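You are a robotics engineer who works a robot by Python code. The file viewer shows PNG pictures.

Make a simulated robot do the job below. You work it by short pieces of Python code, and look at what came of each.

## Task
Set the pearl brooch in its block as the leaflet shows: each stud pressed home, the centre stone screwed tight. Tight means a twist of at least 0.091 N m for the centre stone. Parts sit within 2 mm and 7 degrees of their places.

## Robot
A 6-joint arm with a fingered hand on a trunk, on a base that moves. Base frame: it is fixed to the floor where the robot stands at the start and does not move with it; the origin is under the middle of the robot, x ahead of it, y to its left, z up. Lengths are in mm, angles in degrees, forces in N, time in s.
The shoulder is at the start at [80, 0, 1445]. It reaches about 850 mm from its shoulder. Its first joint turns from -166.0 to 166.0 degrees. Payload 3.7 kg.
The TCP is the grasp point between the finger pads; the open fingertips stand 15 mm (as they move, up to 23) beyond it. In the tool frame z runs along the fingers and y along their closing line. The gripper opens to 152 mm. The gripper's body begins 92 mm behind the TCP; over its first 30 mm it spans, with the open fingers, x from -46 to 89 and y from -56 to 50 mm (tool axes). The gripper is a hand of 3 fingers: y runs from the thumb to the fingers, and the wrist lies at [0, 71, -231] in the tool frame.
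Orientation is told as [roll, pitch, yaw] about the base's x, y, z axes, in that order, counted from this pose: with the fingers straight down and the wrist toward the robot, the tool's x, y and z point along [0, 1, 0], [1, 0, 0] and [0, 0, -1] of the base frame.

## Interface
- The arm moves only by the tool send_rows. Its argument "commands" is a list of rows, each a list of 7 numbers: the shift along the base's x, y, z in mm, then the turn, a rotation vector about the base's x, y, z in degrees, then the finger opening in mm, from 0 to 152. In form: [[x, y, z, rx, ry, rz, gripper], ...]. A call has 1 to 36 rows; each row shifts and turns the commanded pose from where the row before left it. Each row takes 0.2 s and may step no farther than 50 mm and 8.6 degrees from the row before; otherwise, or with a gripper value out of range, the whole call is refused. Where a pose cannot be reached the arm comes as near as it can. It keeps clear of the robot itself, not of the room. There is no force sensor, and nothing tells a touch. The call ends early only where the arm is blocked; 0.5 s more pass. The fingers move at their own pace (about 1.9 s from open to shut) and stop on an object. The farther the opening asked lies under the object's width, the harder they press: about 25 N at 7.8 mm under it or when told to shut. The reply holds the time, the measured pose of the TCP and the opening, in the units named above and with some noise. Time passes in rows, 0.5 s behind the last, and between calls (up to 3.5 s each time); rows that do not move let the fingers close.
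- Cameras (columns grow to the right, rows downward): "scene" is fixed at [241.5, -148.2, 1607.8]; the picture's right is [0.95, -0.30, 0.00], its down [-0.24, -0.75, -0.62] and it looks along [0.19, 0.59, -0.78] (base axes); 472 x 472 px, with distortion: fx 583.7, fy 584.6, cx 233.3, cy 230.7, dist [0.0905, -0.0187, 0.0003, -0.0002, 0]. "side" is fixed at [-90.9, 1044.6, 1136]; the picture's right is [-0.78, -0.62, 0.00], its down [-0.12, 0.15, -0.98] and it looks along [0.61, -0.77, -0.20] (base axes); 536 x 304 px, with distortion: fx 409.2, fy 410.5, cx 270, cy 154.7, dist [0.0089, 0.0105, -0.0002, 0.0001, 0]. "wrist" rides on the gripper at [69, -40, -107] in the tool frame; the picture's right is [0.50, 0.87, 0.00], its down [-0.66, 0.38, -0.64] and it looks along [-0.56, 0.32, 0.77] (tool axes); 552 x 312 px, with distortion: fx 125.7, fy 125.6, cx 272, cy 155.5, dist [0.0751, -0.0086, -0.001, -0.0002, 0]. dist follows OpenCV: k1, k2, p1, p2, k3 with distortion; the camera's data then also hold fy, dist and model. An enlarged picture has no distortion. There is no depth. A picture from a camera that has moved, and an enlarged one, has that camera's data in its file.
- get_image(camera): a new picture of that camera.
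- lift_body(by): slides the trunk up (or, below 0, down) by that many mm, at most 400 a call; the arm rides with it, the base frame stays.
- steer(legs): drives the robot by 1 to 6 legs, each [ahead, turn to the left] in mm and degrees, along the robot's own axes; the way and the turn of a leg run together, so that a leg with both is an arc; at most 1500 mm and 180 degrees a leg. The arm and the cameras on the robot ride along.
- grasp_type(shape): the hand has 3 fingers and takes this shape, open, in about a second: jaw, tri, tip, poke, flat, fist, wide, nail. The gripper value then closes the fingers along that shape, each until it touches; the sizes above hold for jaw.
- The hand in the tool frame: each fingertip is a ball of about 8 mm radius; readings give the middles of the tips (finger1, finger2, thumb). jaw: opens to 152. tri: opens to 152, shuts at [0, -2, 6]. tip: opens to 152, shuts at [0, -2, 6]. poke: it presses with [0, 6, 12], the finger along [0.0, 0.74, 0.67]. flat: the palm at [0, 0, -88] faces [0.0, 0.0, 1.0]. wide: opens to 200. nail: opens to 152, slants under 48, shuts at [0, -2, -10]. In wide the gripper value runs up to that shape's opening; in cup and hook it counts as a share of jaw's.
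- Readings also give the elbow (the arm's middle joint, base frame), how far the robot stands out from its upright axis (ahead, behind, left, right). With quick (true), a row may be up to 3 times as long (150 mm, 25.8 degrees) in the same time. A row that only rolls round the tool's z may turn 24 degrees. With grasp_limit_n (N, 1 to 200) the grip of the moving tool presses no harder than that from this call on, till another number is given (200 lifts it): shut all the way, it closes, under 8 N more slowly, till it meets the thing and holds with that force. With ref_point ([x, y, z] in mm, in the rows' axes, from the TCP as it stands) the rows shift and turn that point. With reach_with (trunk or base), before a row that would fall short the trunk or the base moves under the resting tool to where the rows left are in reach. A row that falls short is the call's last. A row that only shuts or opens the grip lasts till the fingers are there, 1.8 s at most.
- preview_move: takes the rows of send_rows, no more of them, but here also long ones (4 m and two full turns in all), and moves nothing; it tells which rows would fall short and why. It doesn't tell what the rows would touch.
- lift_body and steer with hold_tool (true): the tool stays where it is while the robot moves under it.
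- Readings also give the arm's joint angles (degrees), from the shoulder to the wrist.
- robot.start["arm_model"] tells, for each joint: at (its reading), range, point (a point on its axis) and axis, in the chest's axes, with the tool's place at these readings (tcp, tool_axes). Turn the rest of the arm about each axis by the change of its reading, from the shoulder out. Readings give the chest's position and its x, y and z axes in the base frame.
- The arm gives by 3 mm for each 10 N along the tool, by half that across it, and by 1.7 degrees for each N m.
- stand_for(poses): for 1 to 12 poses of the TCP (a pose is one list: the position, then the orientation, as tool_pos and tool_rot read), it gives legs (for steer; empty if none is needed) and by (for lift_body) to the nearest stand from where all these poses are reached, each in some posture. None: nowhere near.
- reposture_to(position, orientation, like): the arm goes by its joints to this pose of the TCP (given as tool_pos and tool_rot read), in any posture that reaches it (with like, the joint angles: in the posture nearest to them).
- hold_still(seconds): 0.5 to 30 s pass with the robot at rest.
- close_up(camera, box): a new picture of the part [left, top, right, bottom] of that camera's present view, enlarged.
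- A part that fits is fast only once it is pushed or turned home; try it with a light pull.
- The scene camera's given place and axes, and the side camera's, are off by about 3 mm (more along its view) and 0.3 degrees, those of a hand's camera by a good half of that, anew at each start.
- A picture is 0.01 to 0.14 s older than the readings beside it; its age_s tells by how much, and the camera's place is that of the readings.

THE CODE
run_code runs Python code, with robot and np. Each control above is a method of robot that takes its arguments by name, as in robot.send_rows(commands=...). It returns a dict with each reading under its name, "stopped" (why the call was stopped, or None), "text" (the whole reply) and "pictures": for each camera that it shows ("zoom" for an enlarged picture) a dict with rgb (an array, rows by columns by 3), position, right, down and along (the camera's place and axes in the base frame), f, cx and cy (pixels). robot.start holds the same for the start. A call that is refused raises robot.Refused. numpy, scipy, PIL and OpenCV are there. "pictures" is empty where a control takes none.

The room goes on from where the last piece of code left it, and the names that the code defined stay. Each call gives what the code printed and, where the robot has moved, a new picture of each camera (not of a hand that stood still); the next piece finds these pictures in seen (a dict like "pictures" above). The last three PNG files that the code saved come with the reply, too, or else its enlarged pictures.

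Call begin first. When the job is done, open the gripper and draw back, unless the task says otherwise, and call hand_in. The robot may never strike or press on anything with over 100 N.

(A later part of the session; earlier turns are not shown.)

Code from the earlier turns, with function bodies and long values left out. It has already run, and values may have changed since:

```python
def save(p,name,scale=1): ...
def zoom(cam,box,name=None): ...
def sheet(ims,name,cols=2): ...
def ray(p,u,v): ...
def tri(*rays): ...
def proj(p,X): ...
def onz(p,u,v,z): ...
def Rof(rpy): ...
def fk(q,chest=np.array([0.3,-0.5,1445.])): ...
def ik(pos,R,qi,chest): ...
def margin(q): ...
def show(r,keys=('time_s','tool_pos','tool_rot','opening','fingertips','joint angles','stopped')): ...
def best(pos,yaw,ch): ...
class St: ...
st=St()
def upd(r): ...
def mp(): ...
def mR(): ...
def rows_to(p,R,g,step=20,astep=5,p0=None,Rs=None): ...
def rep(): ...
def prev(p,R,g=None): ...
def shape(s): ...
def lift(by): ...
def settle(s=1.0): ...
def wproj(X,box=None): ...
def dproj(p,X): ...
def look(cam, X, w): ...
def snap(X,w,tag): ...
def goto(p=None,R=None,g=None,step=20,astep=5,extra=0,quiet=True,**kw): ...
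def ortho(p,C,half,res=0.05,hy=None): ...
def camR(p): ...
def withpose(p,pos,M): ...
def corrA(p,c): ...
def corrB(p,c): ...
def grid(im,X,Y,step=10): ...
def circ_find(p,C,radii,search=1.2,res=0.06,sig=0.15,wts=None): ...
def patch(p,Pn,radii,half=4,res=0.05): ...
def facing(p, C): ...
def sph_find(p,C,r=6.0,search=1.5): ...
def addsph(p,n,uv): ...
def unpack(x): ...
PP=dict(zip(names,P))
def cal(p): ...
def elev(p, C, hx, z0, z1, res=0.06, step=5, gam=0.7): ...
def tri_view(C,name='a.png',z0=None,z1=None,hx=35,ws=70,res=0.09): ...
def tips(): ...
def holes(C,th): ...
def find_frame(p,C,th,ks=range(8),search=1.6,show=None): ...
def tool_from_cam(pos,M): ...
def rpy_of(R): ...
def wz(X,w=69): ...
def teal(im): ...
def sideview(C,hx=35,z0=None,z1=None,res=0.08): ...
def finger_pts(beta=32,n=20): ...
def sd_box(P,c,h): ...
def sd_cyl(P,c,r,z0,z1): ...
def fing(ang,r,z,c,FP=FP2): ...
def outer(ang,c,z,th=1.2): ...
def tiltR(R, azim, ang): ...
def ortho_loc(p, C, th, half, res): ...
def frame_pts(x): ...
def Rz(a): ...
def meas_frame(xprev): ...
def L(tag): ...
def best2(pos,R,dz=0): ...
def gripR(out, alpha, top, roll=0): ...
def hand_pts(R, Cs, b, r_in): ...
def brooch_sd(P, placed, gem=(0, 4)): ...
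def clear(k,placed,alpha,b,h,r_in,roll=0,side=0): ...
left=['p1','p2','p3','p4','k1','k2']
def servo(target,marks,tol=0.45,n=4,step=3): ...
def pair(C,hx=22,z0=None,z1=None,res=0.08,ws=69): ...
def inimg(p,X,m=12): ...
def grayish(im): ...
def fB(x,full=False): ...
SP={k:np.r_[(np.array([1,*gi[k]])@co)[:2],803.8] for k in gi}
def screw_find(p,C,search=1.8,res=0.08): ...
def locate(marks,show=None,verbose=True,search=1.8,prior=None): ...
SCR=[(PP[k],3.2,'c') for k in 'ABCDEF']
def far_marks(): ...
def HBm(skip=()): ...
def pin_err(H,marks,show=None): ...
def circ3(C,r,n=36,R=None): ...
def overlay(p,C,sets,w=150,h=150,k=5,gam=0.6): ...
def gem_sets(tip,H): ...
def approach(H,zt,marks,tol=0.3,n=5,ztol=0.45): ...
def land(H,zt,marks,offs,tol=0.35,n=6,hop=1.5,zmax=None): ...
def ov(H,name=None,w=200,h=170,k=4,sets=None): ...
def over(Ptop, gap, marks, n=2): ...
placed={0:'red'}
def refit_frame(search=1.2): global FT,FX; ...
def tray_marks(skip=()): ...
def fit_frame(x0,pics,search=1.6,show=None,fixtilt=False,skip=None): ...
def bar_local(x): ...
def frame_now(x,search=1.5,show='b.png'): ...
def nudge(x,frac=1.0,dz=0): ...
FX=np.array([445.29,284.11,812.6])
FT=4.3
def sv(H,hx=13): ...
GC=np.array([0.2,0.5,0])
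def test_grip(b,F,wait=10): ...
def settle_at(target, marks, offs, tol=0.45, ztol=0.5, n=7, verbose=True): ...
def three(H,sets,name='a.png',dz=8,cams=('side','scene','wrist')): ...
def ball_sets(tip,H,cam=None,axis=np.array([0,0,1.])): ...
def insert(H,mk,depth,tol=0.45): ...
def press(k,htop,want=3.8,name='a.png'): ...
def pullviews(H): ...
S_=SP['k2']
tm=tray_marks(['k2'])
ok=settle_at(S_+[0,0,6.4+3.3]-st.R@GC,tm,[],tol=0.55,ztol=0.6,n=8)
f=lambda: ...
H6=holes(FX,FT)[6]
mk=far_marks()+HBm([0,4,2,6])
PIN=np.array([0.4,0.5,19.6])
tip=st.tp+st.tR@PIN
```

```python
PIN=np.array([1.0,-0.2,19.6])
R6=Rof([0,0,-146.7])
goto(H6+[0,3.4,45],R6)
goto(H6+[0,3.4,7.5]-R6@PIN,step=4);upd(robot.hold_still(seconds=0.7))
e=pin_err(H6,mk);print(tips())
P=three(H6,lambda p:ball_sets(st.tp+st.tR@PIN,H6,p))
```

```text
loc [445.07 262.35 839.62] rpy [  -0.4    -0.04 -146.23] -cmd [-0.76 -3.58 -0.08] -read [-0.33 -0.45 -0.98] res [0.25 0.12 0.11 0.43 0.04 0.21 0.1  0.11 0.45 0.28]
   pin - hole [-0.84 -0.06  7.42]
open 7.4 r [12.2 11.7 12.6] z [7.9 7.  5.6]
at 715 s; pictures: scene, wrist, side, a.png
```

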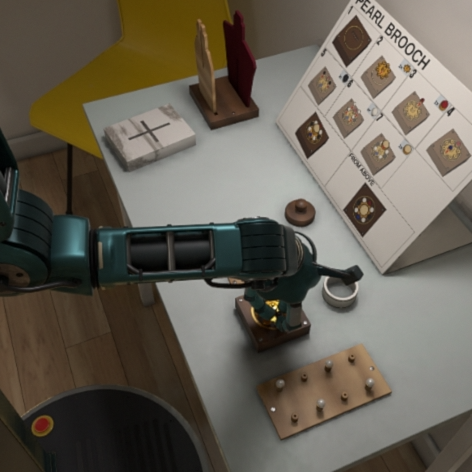

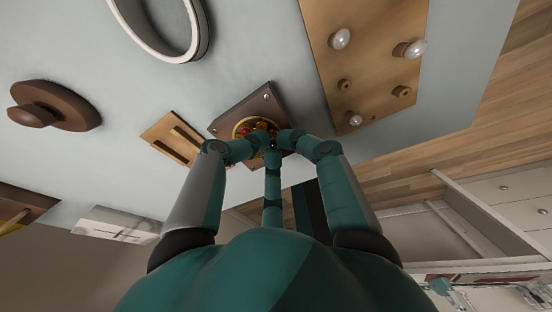

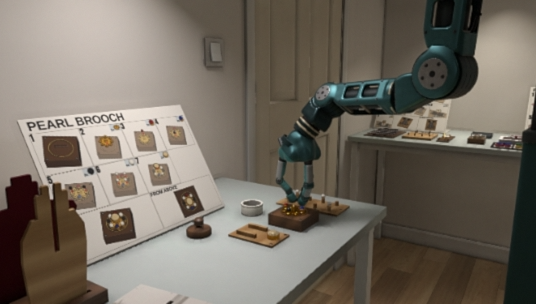

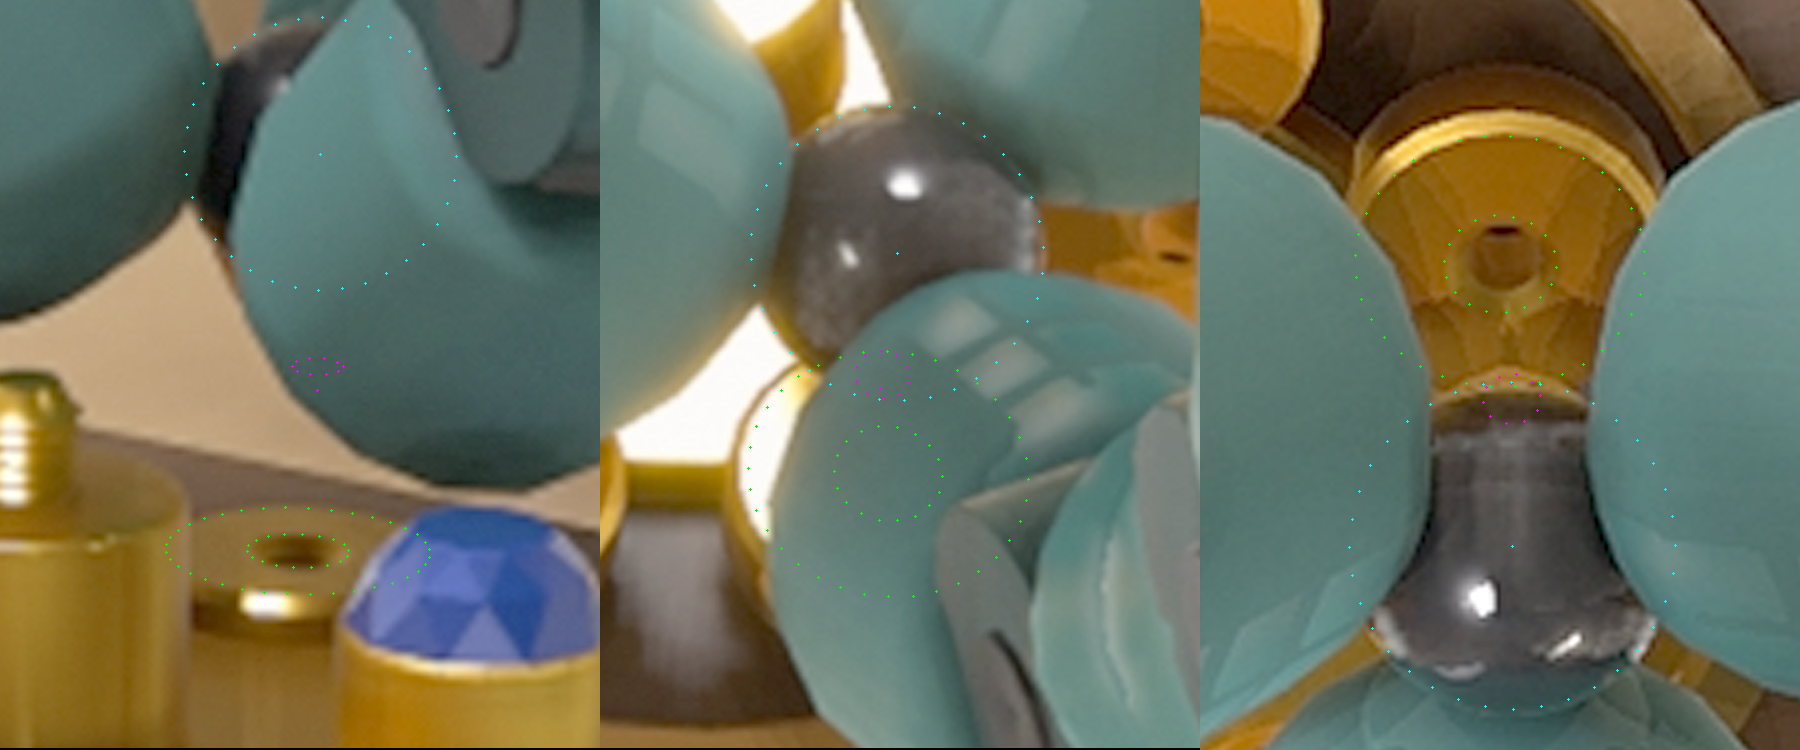

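```python
goto(H6+[0.5,3.4,1.2]-st.R@PIN,step=2);upd(robot.hold_still(seconds=0.5))
ok=insert(H6,mk,3.0);print(ok)
P=three(H6,lambda p:ball_sets(st.tp+st.tR@PIN,H6,p))
```

```text
off target [-0.91 -0.14 -0.28] true-cmd [-1.33 -3.66 -0.47]
  off target [ 0.61 -0.43 -0.43] true-cmd [-0.71 -4.09 -0.9 ]
  off target [-0.05  0.34  0.22] true-cmd [-1.01 -3.57 -0.5 ]
loc [445.81 262.87 832.23] rpy [  -0.13    0.01 -146.29] -cmd [-1.08 -3.3   0.19] -read [-1.29 -0.13 -0.57] res [0.24 0.13 0.25 0.55 0.05 0.09 0.12 0.1  0.06 0.15]
   pin - hole [-0.03  0.39  0.03]
open 7.4 r [12.2 11.7 12.6] z [7.9 7.  5.6]
loc [445.84 262.8  830.08] rpy [  -0.21   -0.1  -146.23] -cmd [-1.05 -3.22 -0.46] -read [-0.56 -0.1  -0.22] res [0.07 0.1  0.24 0.3  0.26 0.   0.15 0.13 0.06 0.16]
   pin - hole [-0.05  0.32 -2.12]
open 7.4 r [12.2 11.7 12.6] z [7.9 7.  5.6]
loc [445.77 262.72 829.33] rpy [  -0.26   -0.04 -146.31] -cmd [-1.15 -3.17 -0.24] -read [-0.03  0.12 -0.07] res [0.18 0.27 0.35 0.47 0.12 0.07 0.13 0.1  0.01 0.16]
   pin - hole [-0.11  0.26 -2.88]
open 7.4 r [12.2 11.7 12.6] z [7.9 7.  5.6]
True
at 722 s; pictures: scene, wrist, side, a.png
```

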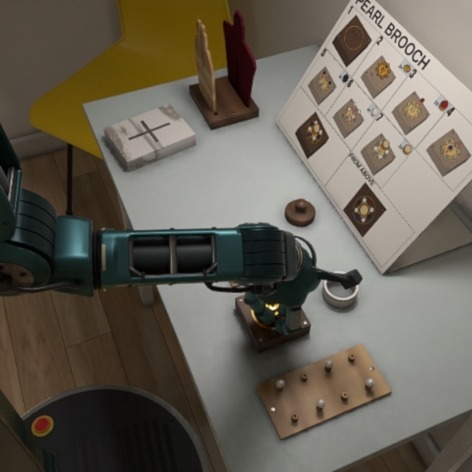

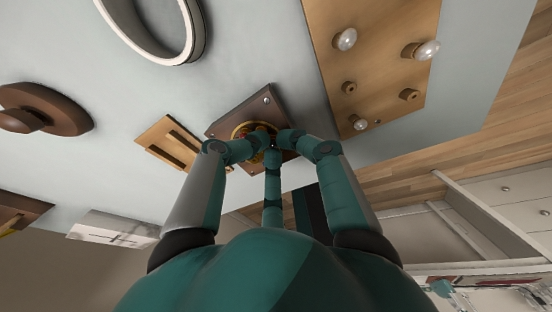

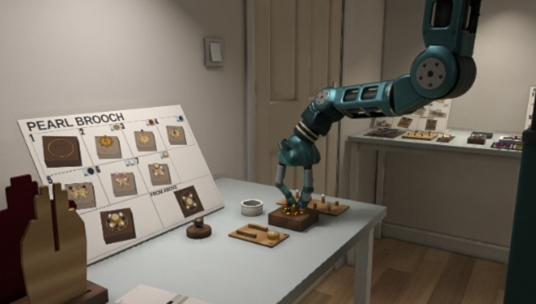

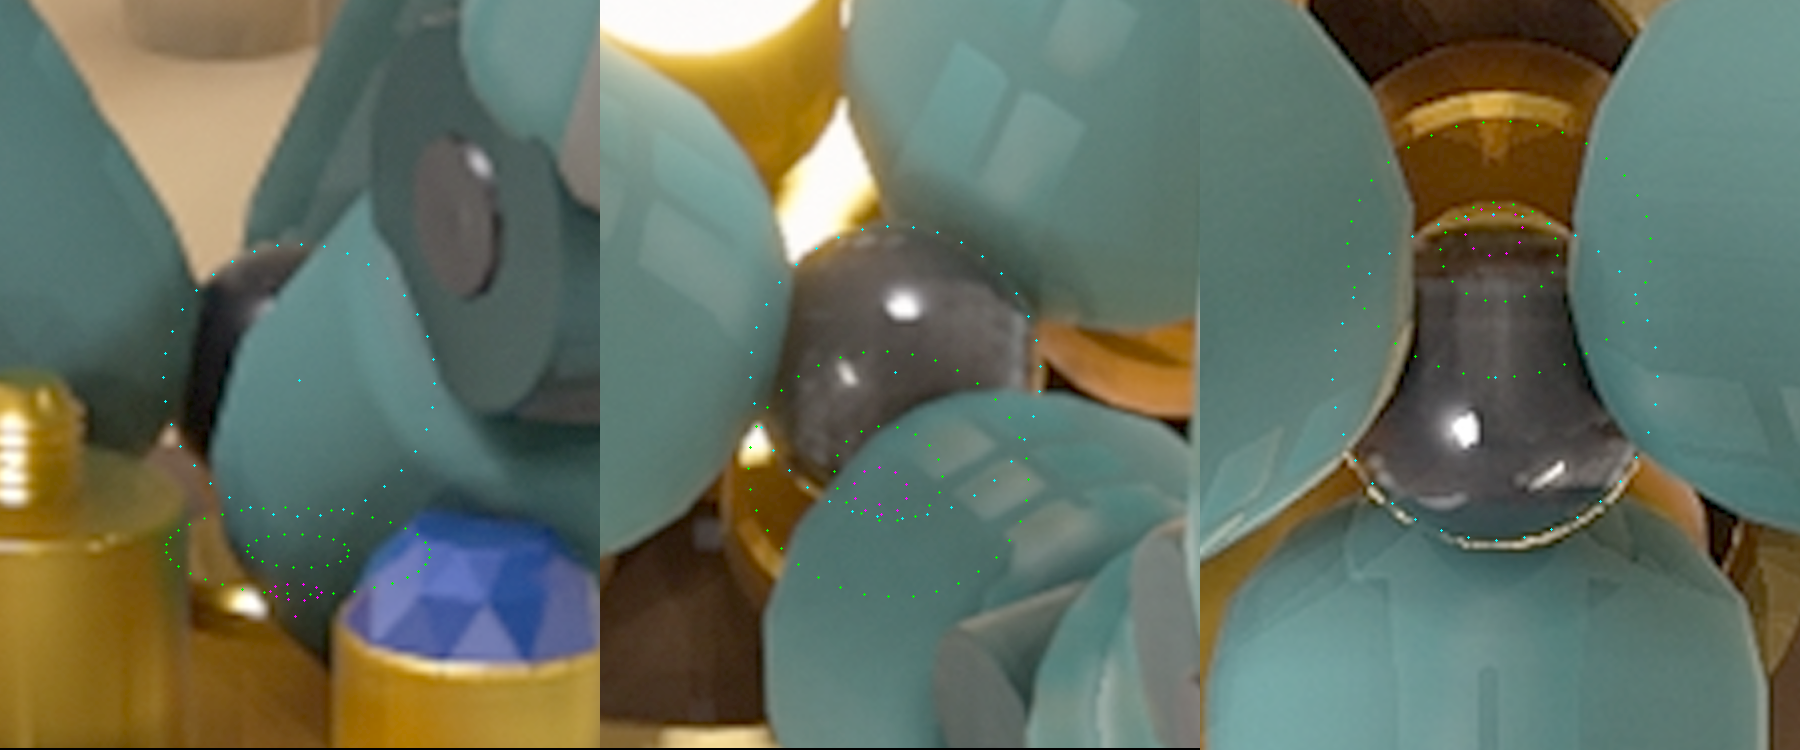

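```python
goto(g=14.5,extra=3);upd(robot.hold_still(seconds=0.8));print(tips())
placed[6]='black'
goto(st.p+[0,0,22],step=3);upd(robot.hold_still(seconds=0.5))
goto([440,338,880],[0,0,-145]);shape('poke');st.g=0;upd(robot.hold_still(seconds=0.5))
zc=refit_frame()
H6=holes(FX,FT)[6]
sheet([sv(H6),overlay(zc,FX+[0,0,3],[(np.concatenate([circ3(h,2.2,12) for h in holes(FX,FT)]),(0,255,0))],w=400,h=400,k=2)],'a.png',2)
```

```text
open 13.5 r [16.1 15.9 16.4] z [7.7 7.5 5.4]
frame [445.27 284.26 812.6 ] 3.265047712474163 [1, 3, 5, 7] [0.08 0.06 0.08 0.06]
at 730 s; pictures: scene, wrist, side, a.png
```

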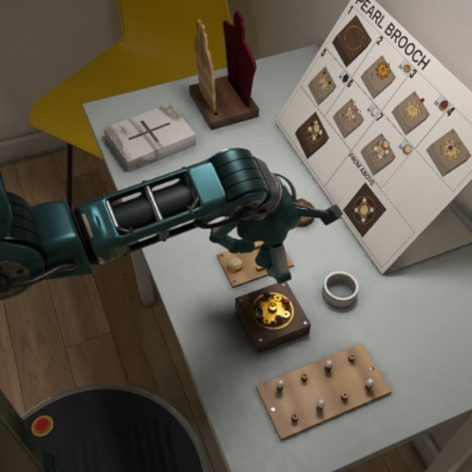

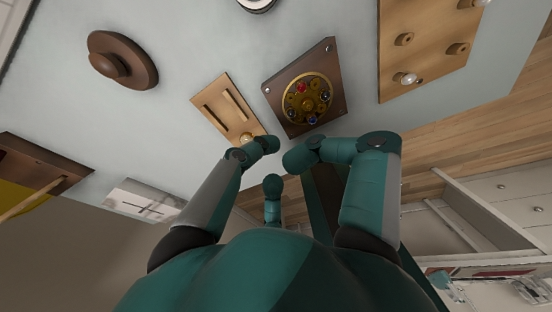

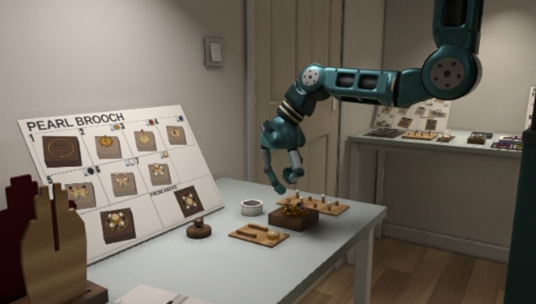

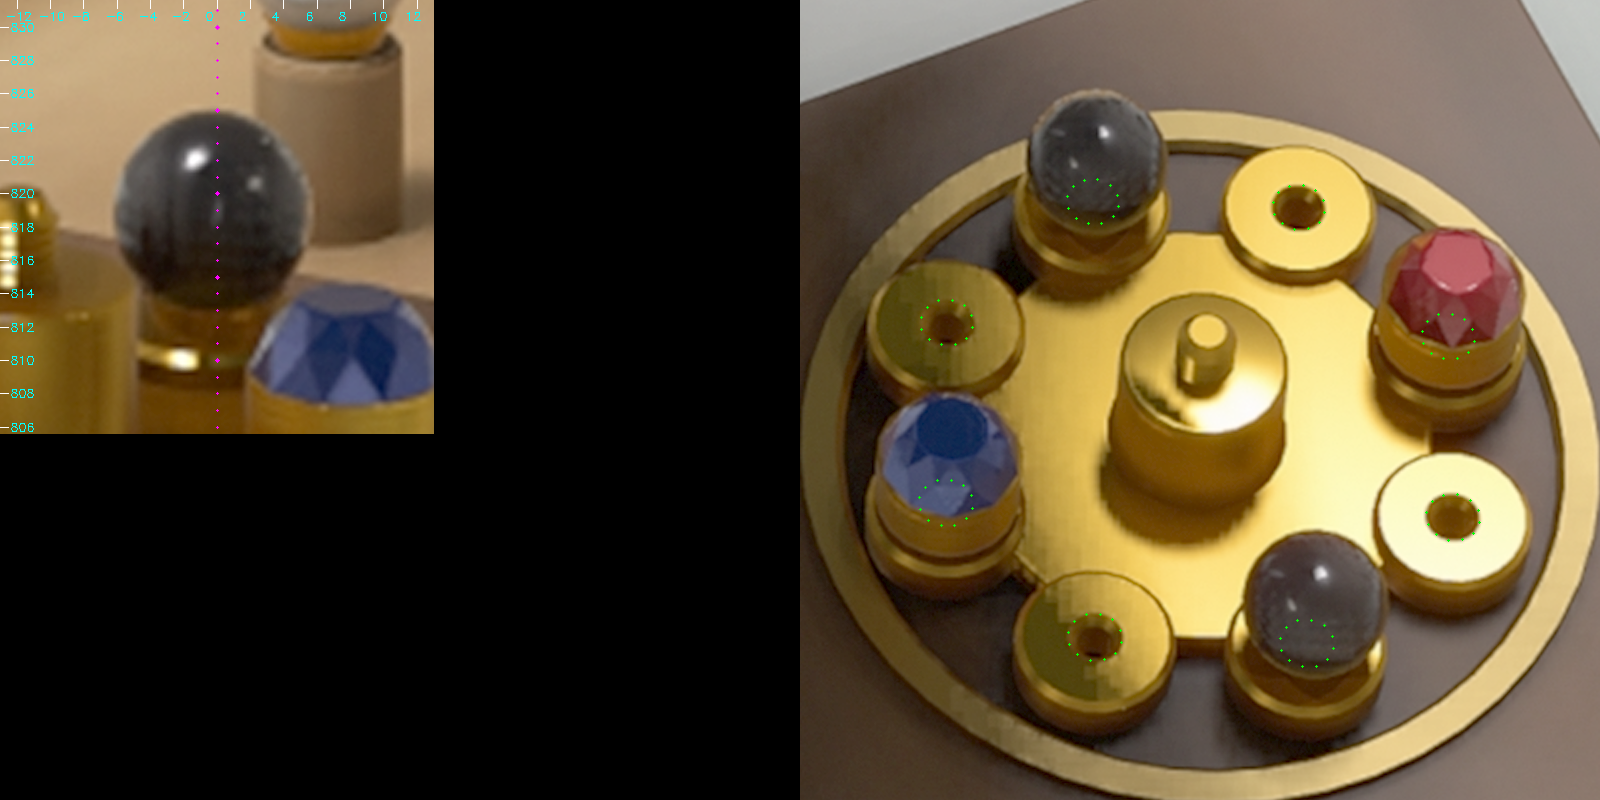

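```python
print(press(6,12.35))
```

```text
pressed 3.5 thumb - top [ 0.5   1.31 -2.95] give 0.5 mm ~ 2 N [-0.2, 0.9, 5.0]
  pressed 6.0 thumb - top [ 0.35  1.15 -2.84] give 3.1 mm ~ 10 N [0.3, 1.2, 5.3]
  pressed 7.0 thumb - top [ 0.31  0.87 -3.08] give 3.8 mm ~ 13 N [0.9, 0.2, 5.1]
True
at 747 s; pictures: scene, wrist, side
```

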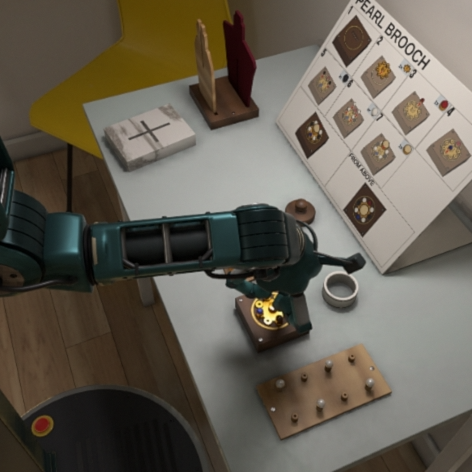

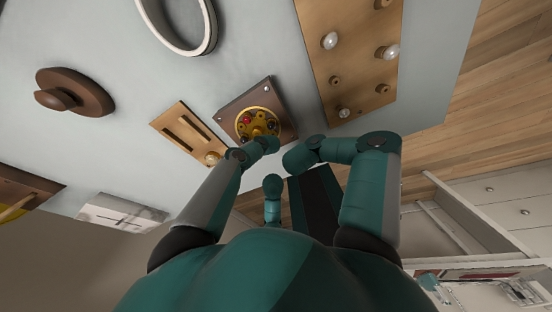

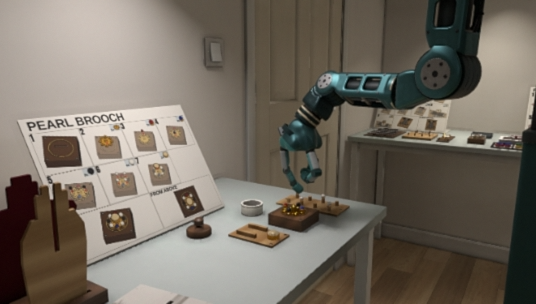

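View /workdir/runs/start0/a.png

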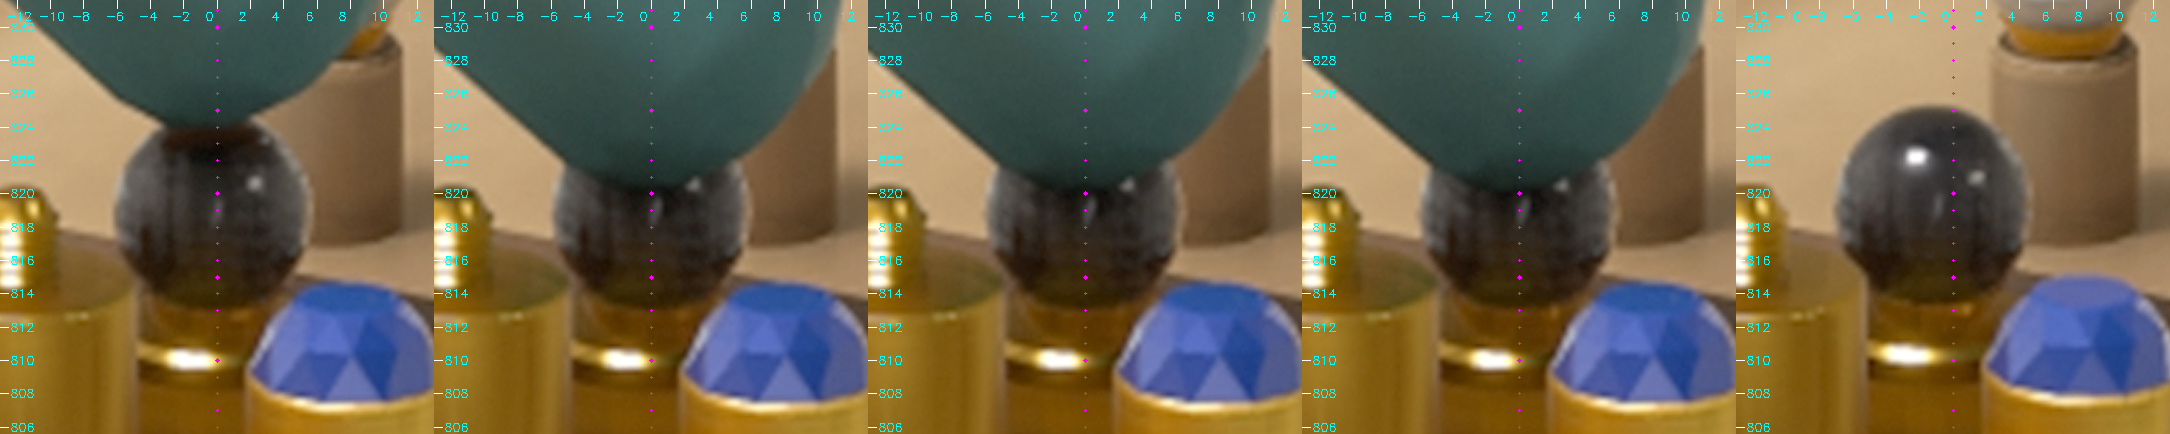

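```python
goto([440,338,880],[0,0,-145]);upd(robot.hold_still(seconds=0.5))
zc=refit_frame(1.6)
sheet([sideview(FX,38,800,832,0.08),overlay(zc,FX+[0,0,3],[(np.concatenate([circ3(h,2.2,12) for h in holes(FX,FT)]),(0,255,0))],w=420,h=400,k=2)],'a.png',2)
```

```text
frame [445.85 284.14 812.6 ] 5.426267384599492 [1, 3, 5, 7] [0.08 0.04 0.06 0.04]
at 748 s; pictures: scene, wrist, side, a.png
```

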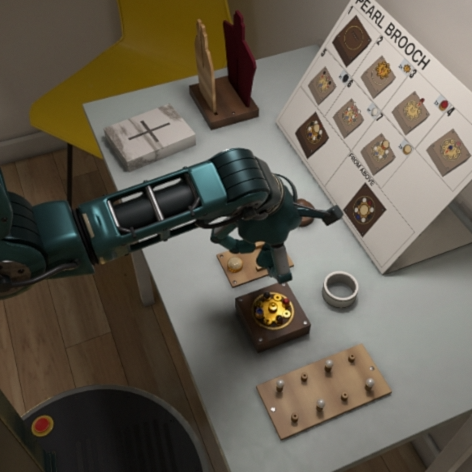

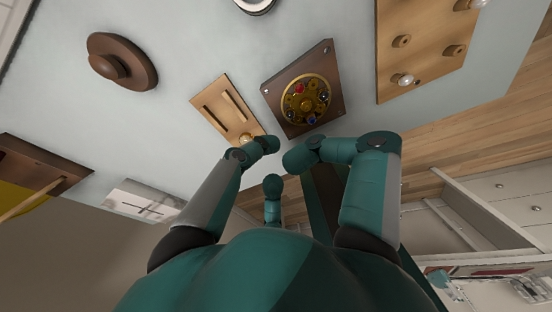

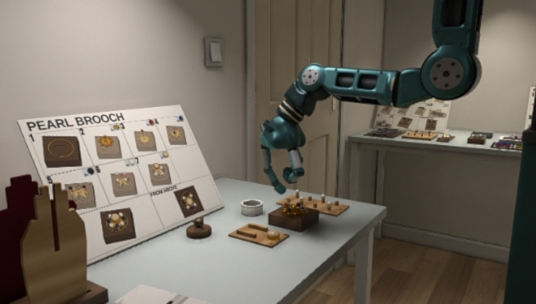

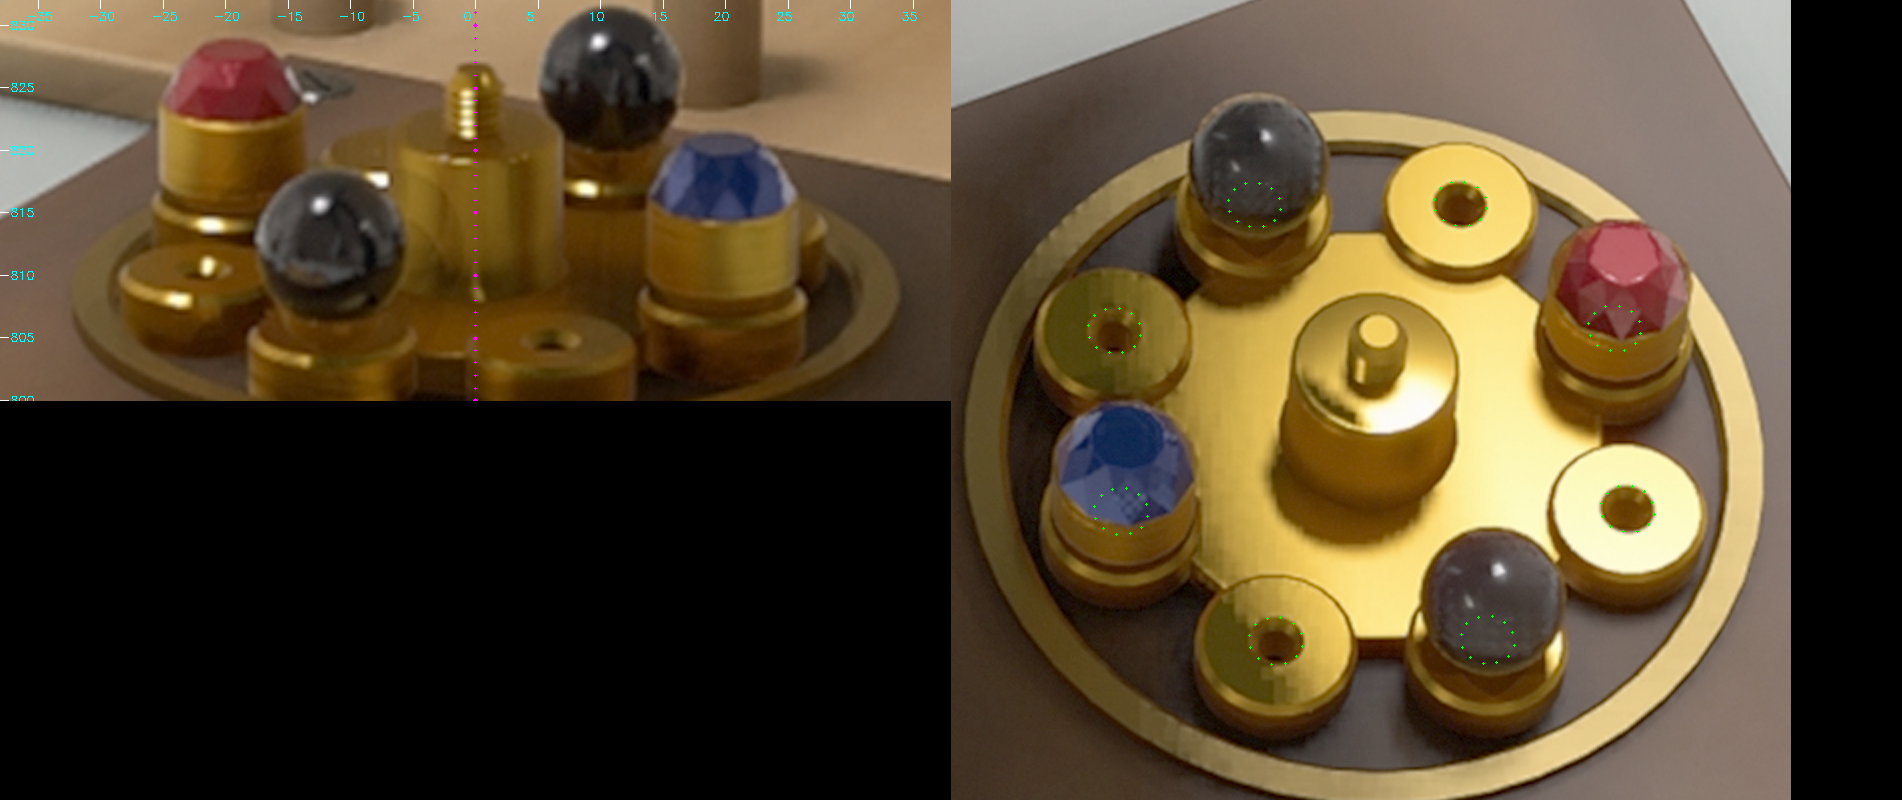

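```python
print(PP,SCR,SP,sep='\n')
print(st.r['text'])
Hh=holes(FX,FT)
for k in (1,3,5,7):
    for top in ('thumb','f1','f2'):
        R=gripR(FT+45*k,32,top);p=Hh[k]+[0,0,8]-R@[0.2,0.5,10.3]
        print(k,top,np.round(rpy_of(R),1),[ (dz,round(best2(p,R,dz)[0]),int(best2(p,R,dz)[1][6])) for dz in (0,-50,-100)])
for k in left:
    for top in ('thumb','f1','f2'):
        print(k,top,[(az,round(best2(SP[k]-gripR(az,32,top)@[0.2,0.5,10.3],gripR(az,32,top))[0])) for az in range(0,360,45)])
```

```text
{'A': array([403.69, 317.67, 807.7 ]), 'B': array([479.35, 325.03, 807.72]), 'C': array([486.58, 249.31, 807.71]), 'D': array([410.85, 241.97, 807.68]), 'E': array([403.96, 424.16, 785.62]), 'F': array([409.35, 366.47, 785.62]), 'H0': array([496.55, 403.9 , 800.61]), 'H1': array([488.51, 419.06, 800.6 ]), 'H2': array([471.97, 424.13, 800.62]), 'H3': array([456.76, 415.92, 800.61]), 'H4': array([451.63, 399.71, 800.61]), 'H5': array([459.67, 384.26, 800.61]), 'H6': array([476.12, 379.39, 800.61]), 'H7': array([491.5 , 387.49, 800.6 ]), 'k1': array([420.8 , 121.81, 803.74]), 'k2': array([535.46, 180.68, 803.74]), 'p1': array([416.04, 169.43, 803.76]), 'p2': array([495.61, 177.05, 803.76]), 'p3': array([460.31, 125.43, 803.77]), 'p4': array([539.94, 133.06, 803.76]), 'blue': array([455.79, 173.42, 803.99]), 'red': array([500.18, 129.4 , 804.  ]), 'G': array([396.3 , 143.29, 785.63]), 'I': array([559.48, 159.18, 785.62])}
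[(array([403.69, 317.67, 807.7 ]), 3.2, 'c'), (array([479.35, 325.03, 807.72]), 3.2, 'c'), (array([486.58, 249.31, 807.71]), 3.2, 'c'), (array([410.85, 241.97, 807.68]), 3.2, 'c'), (array([403.96, 424.16, 785.62]), 3.2, 'c'), (array([409.35, 366.47, 785.62]), 3.2, 'c')]
{'p1': array([416.1 , 169.46, 803.8 ]), 'p2': array([495.63, 176.97, 803.8 ]), 'k2': array([535.39, 180.73, 803.8 ]), 'k1': array([420.66, 121.75, 803.8 ]), 'p3': array([460.43, 125.51, 803.8 ]), 'p4': array([539.96, 133.03, 803.8 ]), 'blue': array([455.86, 173.21, 803.8 ]), 'red': array([500.19, 129.27, 803.8 ])}
time_s: 748.3
tool_pos: [441.3, 334.0, 881.6]
tool_rot: [-0.2, -0.1, -144.7]
opening: 0.0
shape: poke
fingertips: [[16.7, 9.8, -34.1], [-17.2, 9.3, -34.1], [-0.2, 0.6, 6.7]]
joint angles: [-7.6, -7.3, 0.0, 100.8, 21.6, -59.2, 145.5]
elbow: [125.5, 265.8, 1130.5]
trunk travel left (down, up): [-834.0, 6.0]
robot x, y, heading: [53.2, 264.4, -1.6]
stands out: [491.0, 268.0, 304.0, 304.0]
chest position: [50.6, 266.9, 1472.5]
chest axes: [[0.9997, -0.0252, 0.0], [0.0252, 0.9997, -0.0001], [0.0, 0.0001, 1.0]]
1 thumb [ 0.  32.  50.4] [(0, -99, -23), (-50, -99, -25), (-100, -99, -29)]
1 f1 [ 28.4 -15.4 166.5] [(0, 29, -142), (-50, 21, -151), (-100, 14, -157)]
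1 f2 [-28.4 -15.4 -65.7] [(0, -99, 80), (-50, 12, 88), (-100, -1, 93)]
3 thumb [  0.   32.  140.4] [(0, 37, -67), (-50, 34, -78), (-100, 31, -89)]
3 f1 [  28.4  -15.4 -103.5] [(0, 51, 96), (-50, 42, 99), (-100, 30, 102)]
3 f2 [-28.4 -15.4  24.3] [(0, 9, 17), (-50, -2, 13), (-100, -12, 8)]
5 thumb [  -0.    32.  -129.6] [(0, 34, 66), (-50, 31, 77), (-100, 27, 88)]
5 f1 [ 28.4 -15.4 -13.5] [(0, 8, -21), (-50, -3, -16), (-100, -13, -12)]
5 f2 [-28.4 -15.4 114.3] [(0, 51, -104), (-50, 42, -107), (-100, 31, -109)]
7 thumb [  0.   32.  -39.6] [(0, -99, 21), (-50, -99, 24), (-100, -99, 27)]
7 f1 [ 28.4 -15.4  76.5] [(0, -99, -82), (-50, 13, -90), (-100, 0, -96)]
7 f2 [ -28.4  -15.4 -155.7] [(0, 32, 139), (-50, 24, 148), (-100, 17, 154)]
p1 thumb [(0, -99), (45, -99), (90, 21), (135, 52), (180, 49), (225, 25), (270, -99), (315, -99)]
p1 f1 [(0, 38), (45, 16), (90, 24), (135, 51), (180, 24), (225, 11), (270, 21), (315, -99)]
p1 f2 [(0, -99), (45, 25), (90, 11), (135, 20), (180, 52), (225, 40), (270, 8), (315, 43)]
p2 thumb [(0, -99), (45, -99), (90, -99), (135, 59), (180, 53), (225, 33), (270, -99), (315, -99)]
p2 f1 [(0, -99), (45, 24), (90, 22), (135, 63), (180, 31), (225, 22), (270, -99), (315, -99)]
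p2 f2 [(0, -99), (45, -99), (90, -99), (135, 23), (180, 49), (225, 56), (270, 2), (315, -99)]
p3 thumb [(0, -99), (45, -99), (90, 23), (135, 58), (180, 58), (225, 21), (270, -99), (315, -99)]
p3 f1 [(0, -99), (45, 11), (90, 38), (135, 56), (180, 25), (225, 21), (270, -99), (315, -99)]
p3 f2 [(0, -99), (45, -99), (90, 20), (135, 25), (180, 56), (225, 37), (270, 12), (315, -99)]
p4 thumb [(0, -99), (45, -99), (90, -99), (135, 49), (180, 54), (225, -99), (270, -99), (315, -99)]
p4 f1 [(0, -99), (45, -99), (90, 32), (135, 61), (180, 34), (225, -99), (270, -99), (315, -99)]
p4 f2 [(0, -99), (45, -99), (90, -99), (135, 32), (180, 55), (225, 51), (270, -99), (315, -99)]
at 748 s; pictures: none, as the robot has not moved
```

```python
goto([470,250,900],[0,0,-125]);shape('tip');goto(g=18,extra=2);upd(robot.hold_still(seconds=1.5));print(tips())
BB=3.9;BALL=np.array([0.2,0.5,6.4+BB])
Rp=gripR(140,32,'f1');Tp=SP['p4']-Rp@BALL
goto(Tp-25*Rp[:,2]+[0,3.4,35],Rp);goto(Tp-25*Rp[:,2]+[0,3.4,0],step=8);upd(robot.hold_still(seconds=0.7));print(tips())
tp,R,c=locate(tray_marks(),show='b.png')
C=SP['p4']
sheet([sideview(C,70,780,880,0.15),overlay(cal(look('scene',C,110)),C,[(C,(0,255,0))],w=460,h=460,k=2)],'a.png',2)
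```

```text
open 19.0 r [16.8 17.9 17.4] z [5.4 5.7 6.5]
open 19.0 r [16.8 17.9 17.4] z [5.4 5.7 6.5]
loc [523.41 145.29 834.08] rpy [  28.1   -15.57 -103.74] -cmd [-2.15 -3.65  0.57] -read [-0.59  0.49 -1.22] res [0.07 0.07 0.06 0.13 0.09]
at 760 s; pictures: scene, wrist, side, b.png, a.png
```

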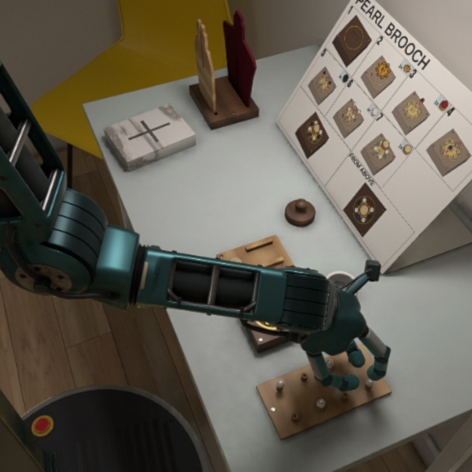

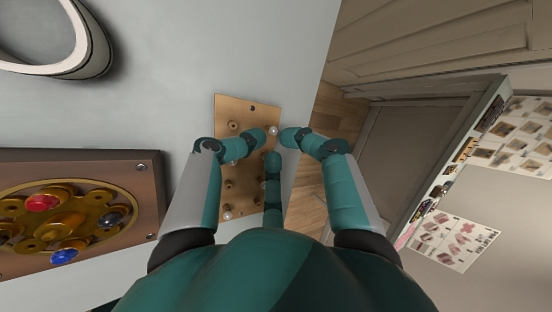

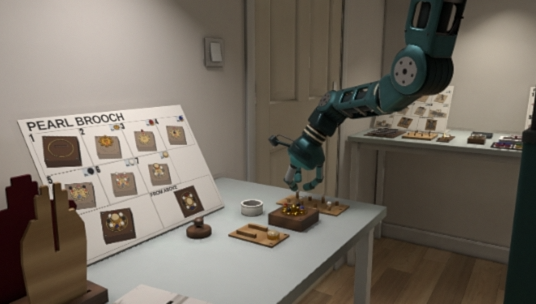

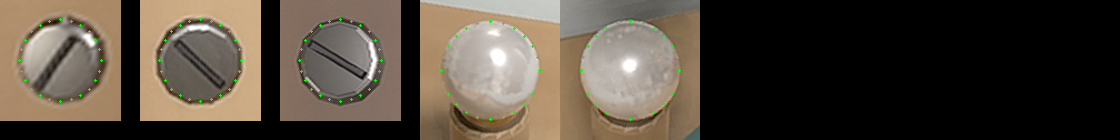

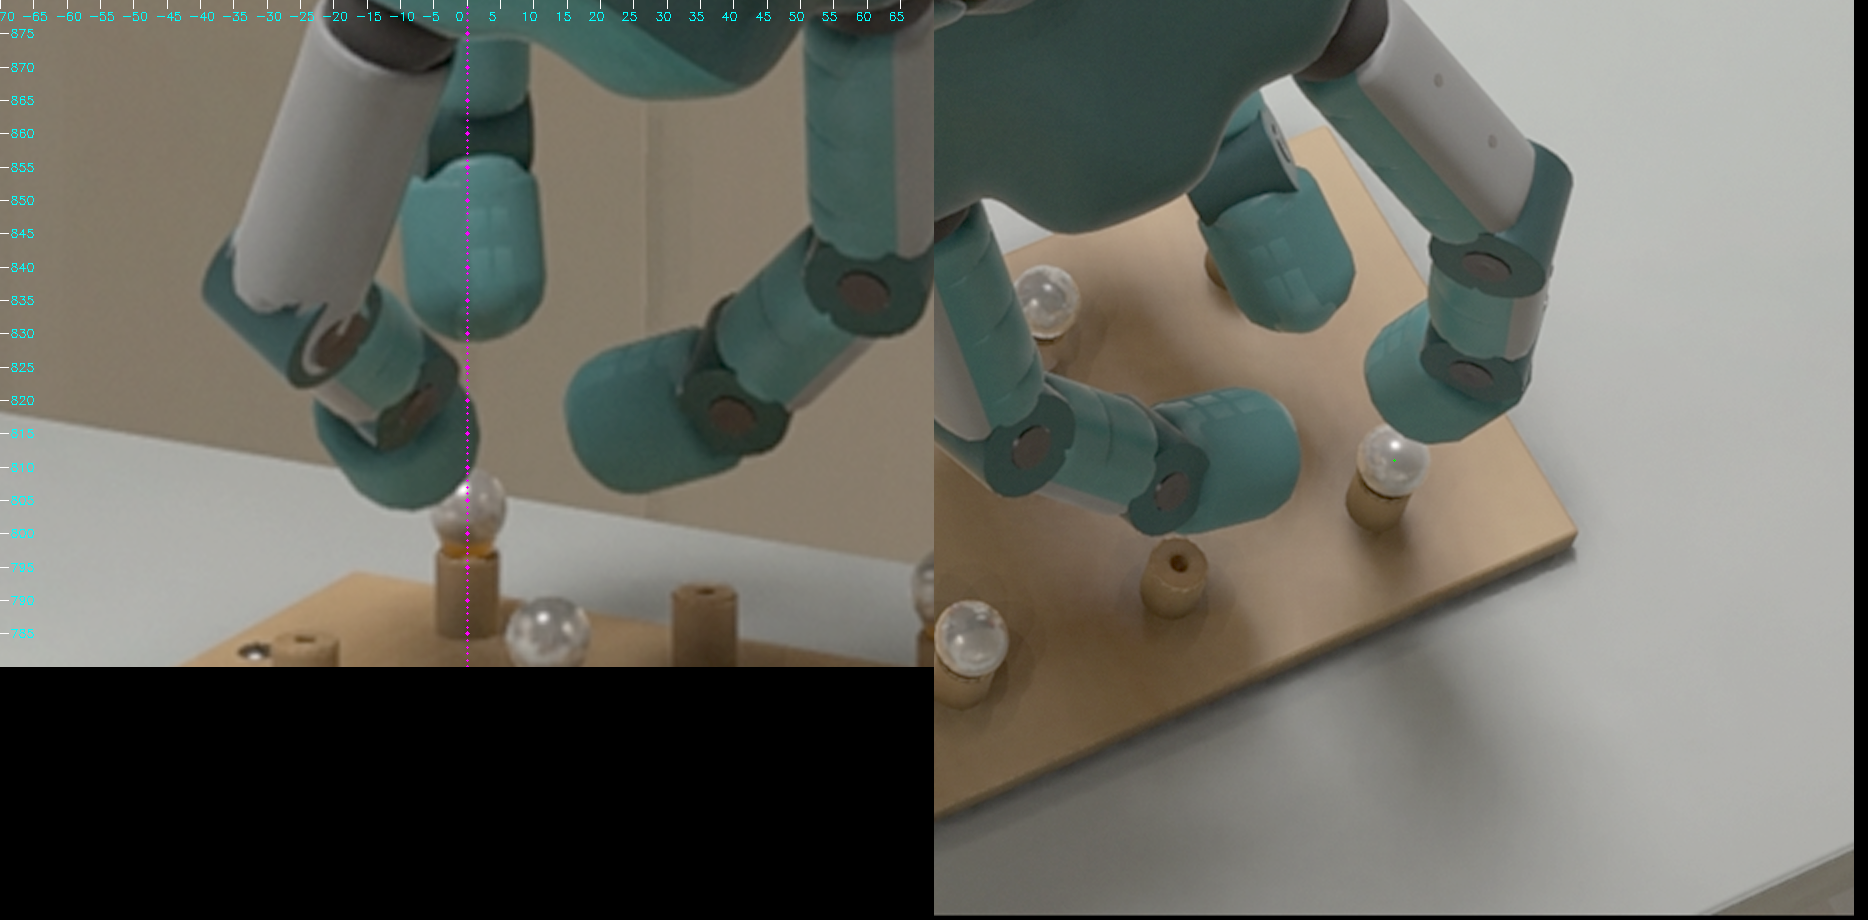

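```python
o=st.tp-st.p
goto(Tp-8*Rp[:,2]-o,step=4);upd(robot.hold_still(seconds=0.5))
tp,R,c=locate(tray_marks());o=0.5*(o+tp-st.p)
goto(Tp-o,step=2);upd(robot.hold_still(seconds=0.5))
mkT=tray_marks(['p4']);of=[o]
print(settle_at(SP['p4']-st.tR@BALL,mkT,of,tol=0.5,ztol=0.5,n=6));print(tips())
def ballset(C,p):
    q,Bm=facing(p,C);return [(circ3(C,5.85,36,Bm.T),(0,255,255)),(C,(0,255,255))]
P=three(SP['p4'],lambda p:ballset(st.tp+st.tR@BALL,p),dz=0)
```

```text
loc [533.35 139.35 819.91] rpy [  28.17  -15.6  -103.73] -cmd [-1.27 -4.05  1.39] -read [ 0.05 -0.75  0.31] res [0.06 0.16 0.04 0.14 0.04 0.17]
  off target [1.75 0.71 0.06] true-cmd [ 0.07 -3.12  1.05]
  off target [0.82 1.05 0.07] true-cmd [ 0.15 -2.37  1.09]
  off target [ 0.4   0.03 -0.06] true-cmd [ 0.11 -2.91  1.  ]
True
open 19.0 r [16.8 17.9 17.4] z [5.4 5.7 6.5]
at 766 s; pictures: scene, wrist, side, a.png
```

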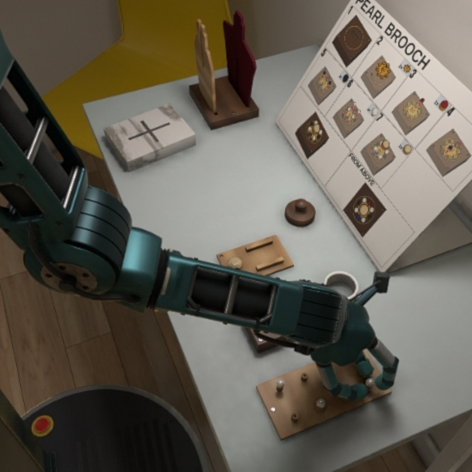

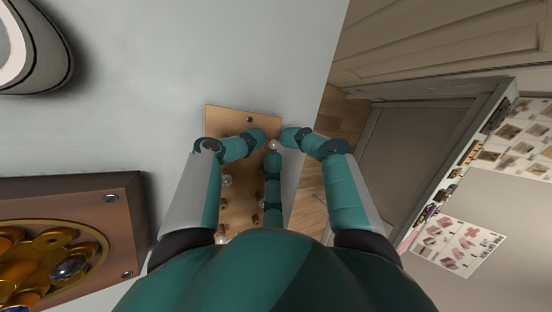

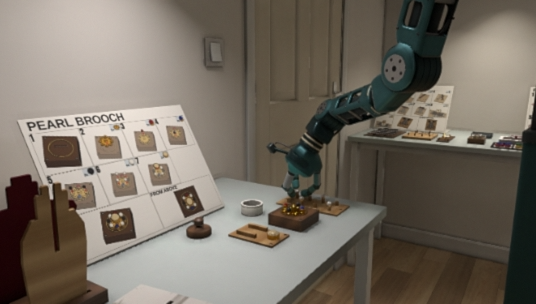

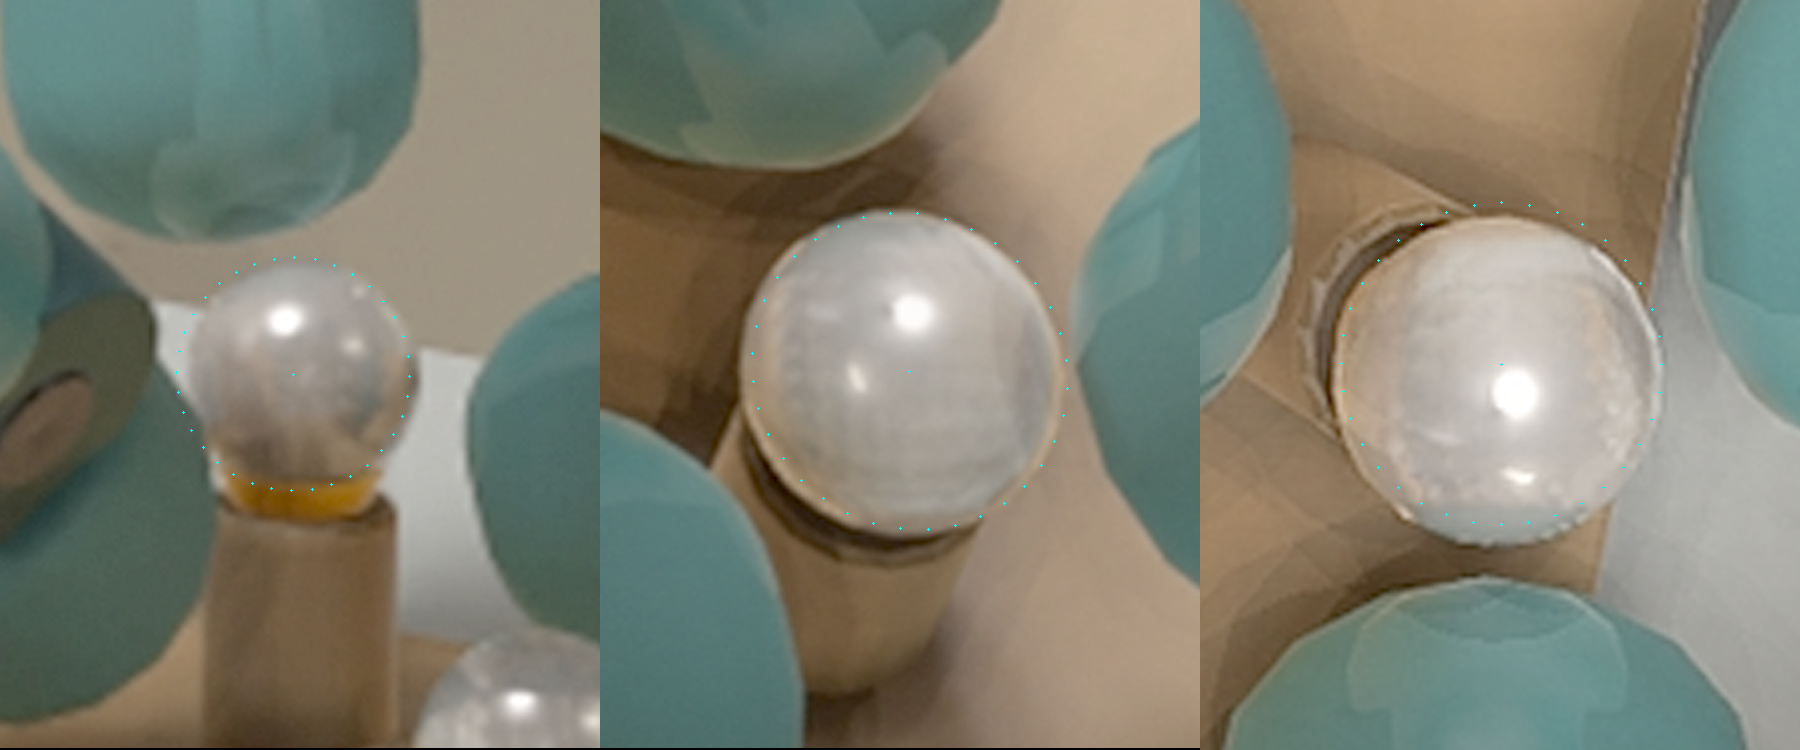

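```python
goto(g=0,extra=3,grasp_limit_n=2);upd(robot.hold_still(seconds=1.0));print(tips())
tp,R,c=locate(mkT)
P=three(SP['p4'],lambda p:ballset(SP['p4'],p),dz=0,name='b.png')
goto(st.p+[0,0,10],step=1.5);upd(robot.hold_still(seconds=0.5));print(tips())
tp,R,c=locate(mkT);Cb=tp+R@BALL
P=three(Cb-[0,0,10.7],lambda p:ball_sets(Cb-[0,0,10.7],SP['p4']-[0,0,6.5],p))
```

```text
open 7.5 r [12.8 13.  11.5] z [5.6 6.1 6.1]
loc [536.1  137.12 812.37] rpy [  28.26  -15.49 -103.82] -cmd [ 0.06 -2.86  1.11] -read [-1.2  -0.08  1.07] res [0.03 0.04]
open 7.5 r [12.8 13.  11.5] z [5.6 6.1 6.1]
loc [535.6  137.14 821.25] rpy [  28.13  -15.58 -103.73] -cmd [-0.43 -2.84 -0.02] -read [ 0.    0.54 -0.75] res [0.14 0.02 0.05 0.16 0.05]
at 771 s; pictures: scene, wrist, side, b.png, a.png
```

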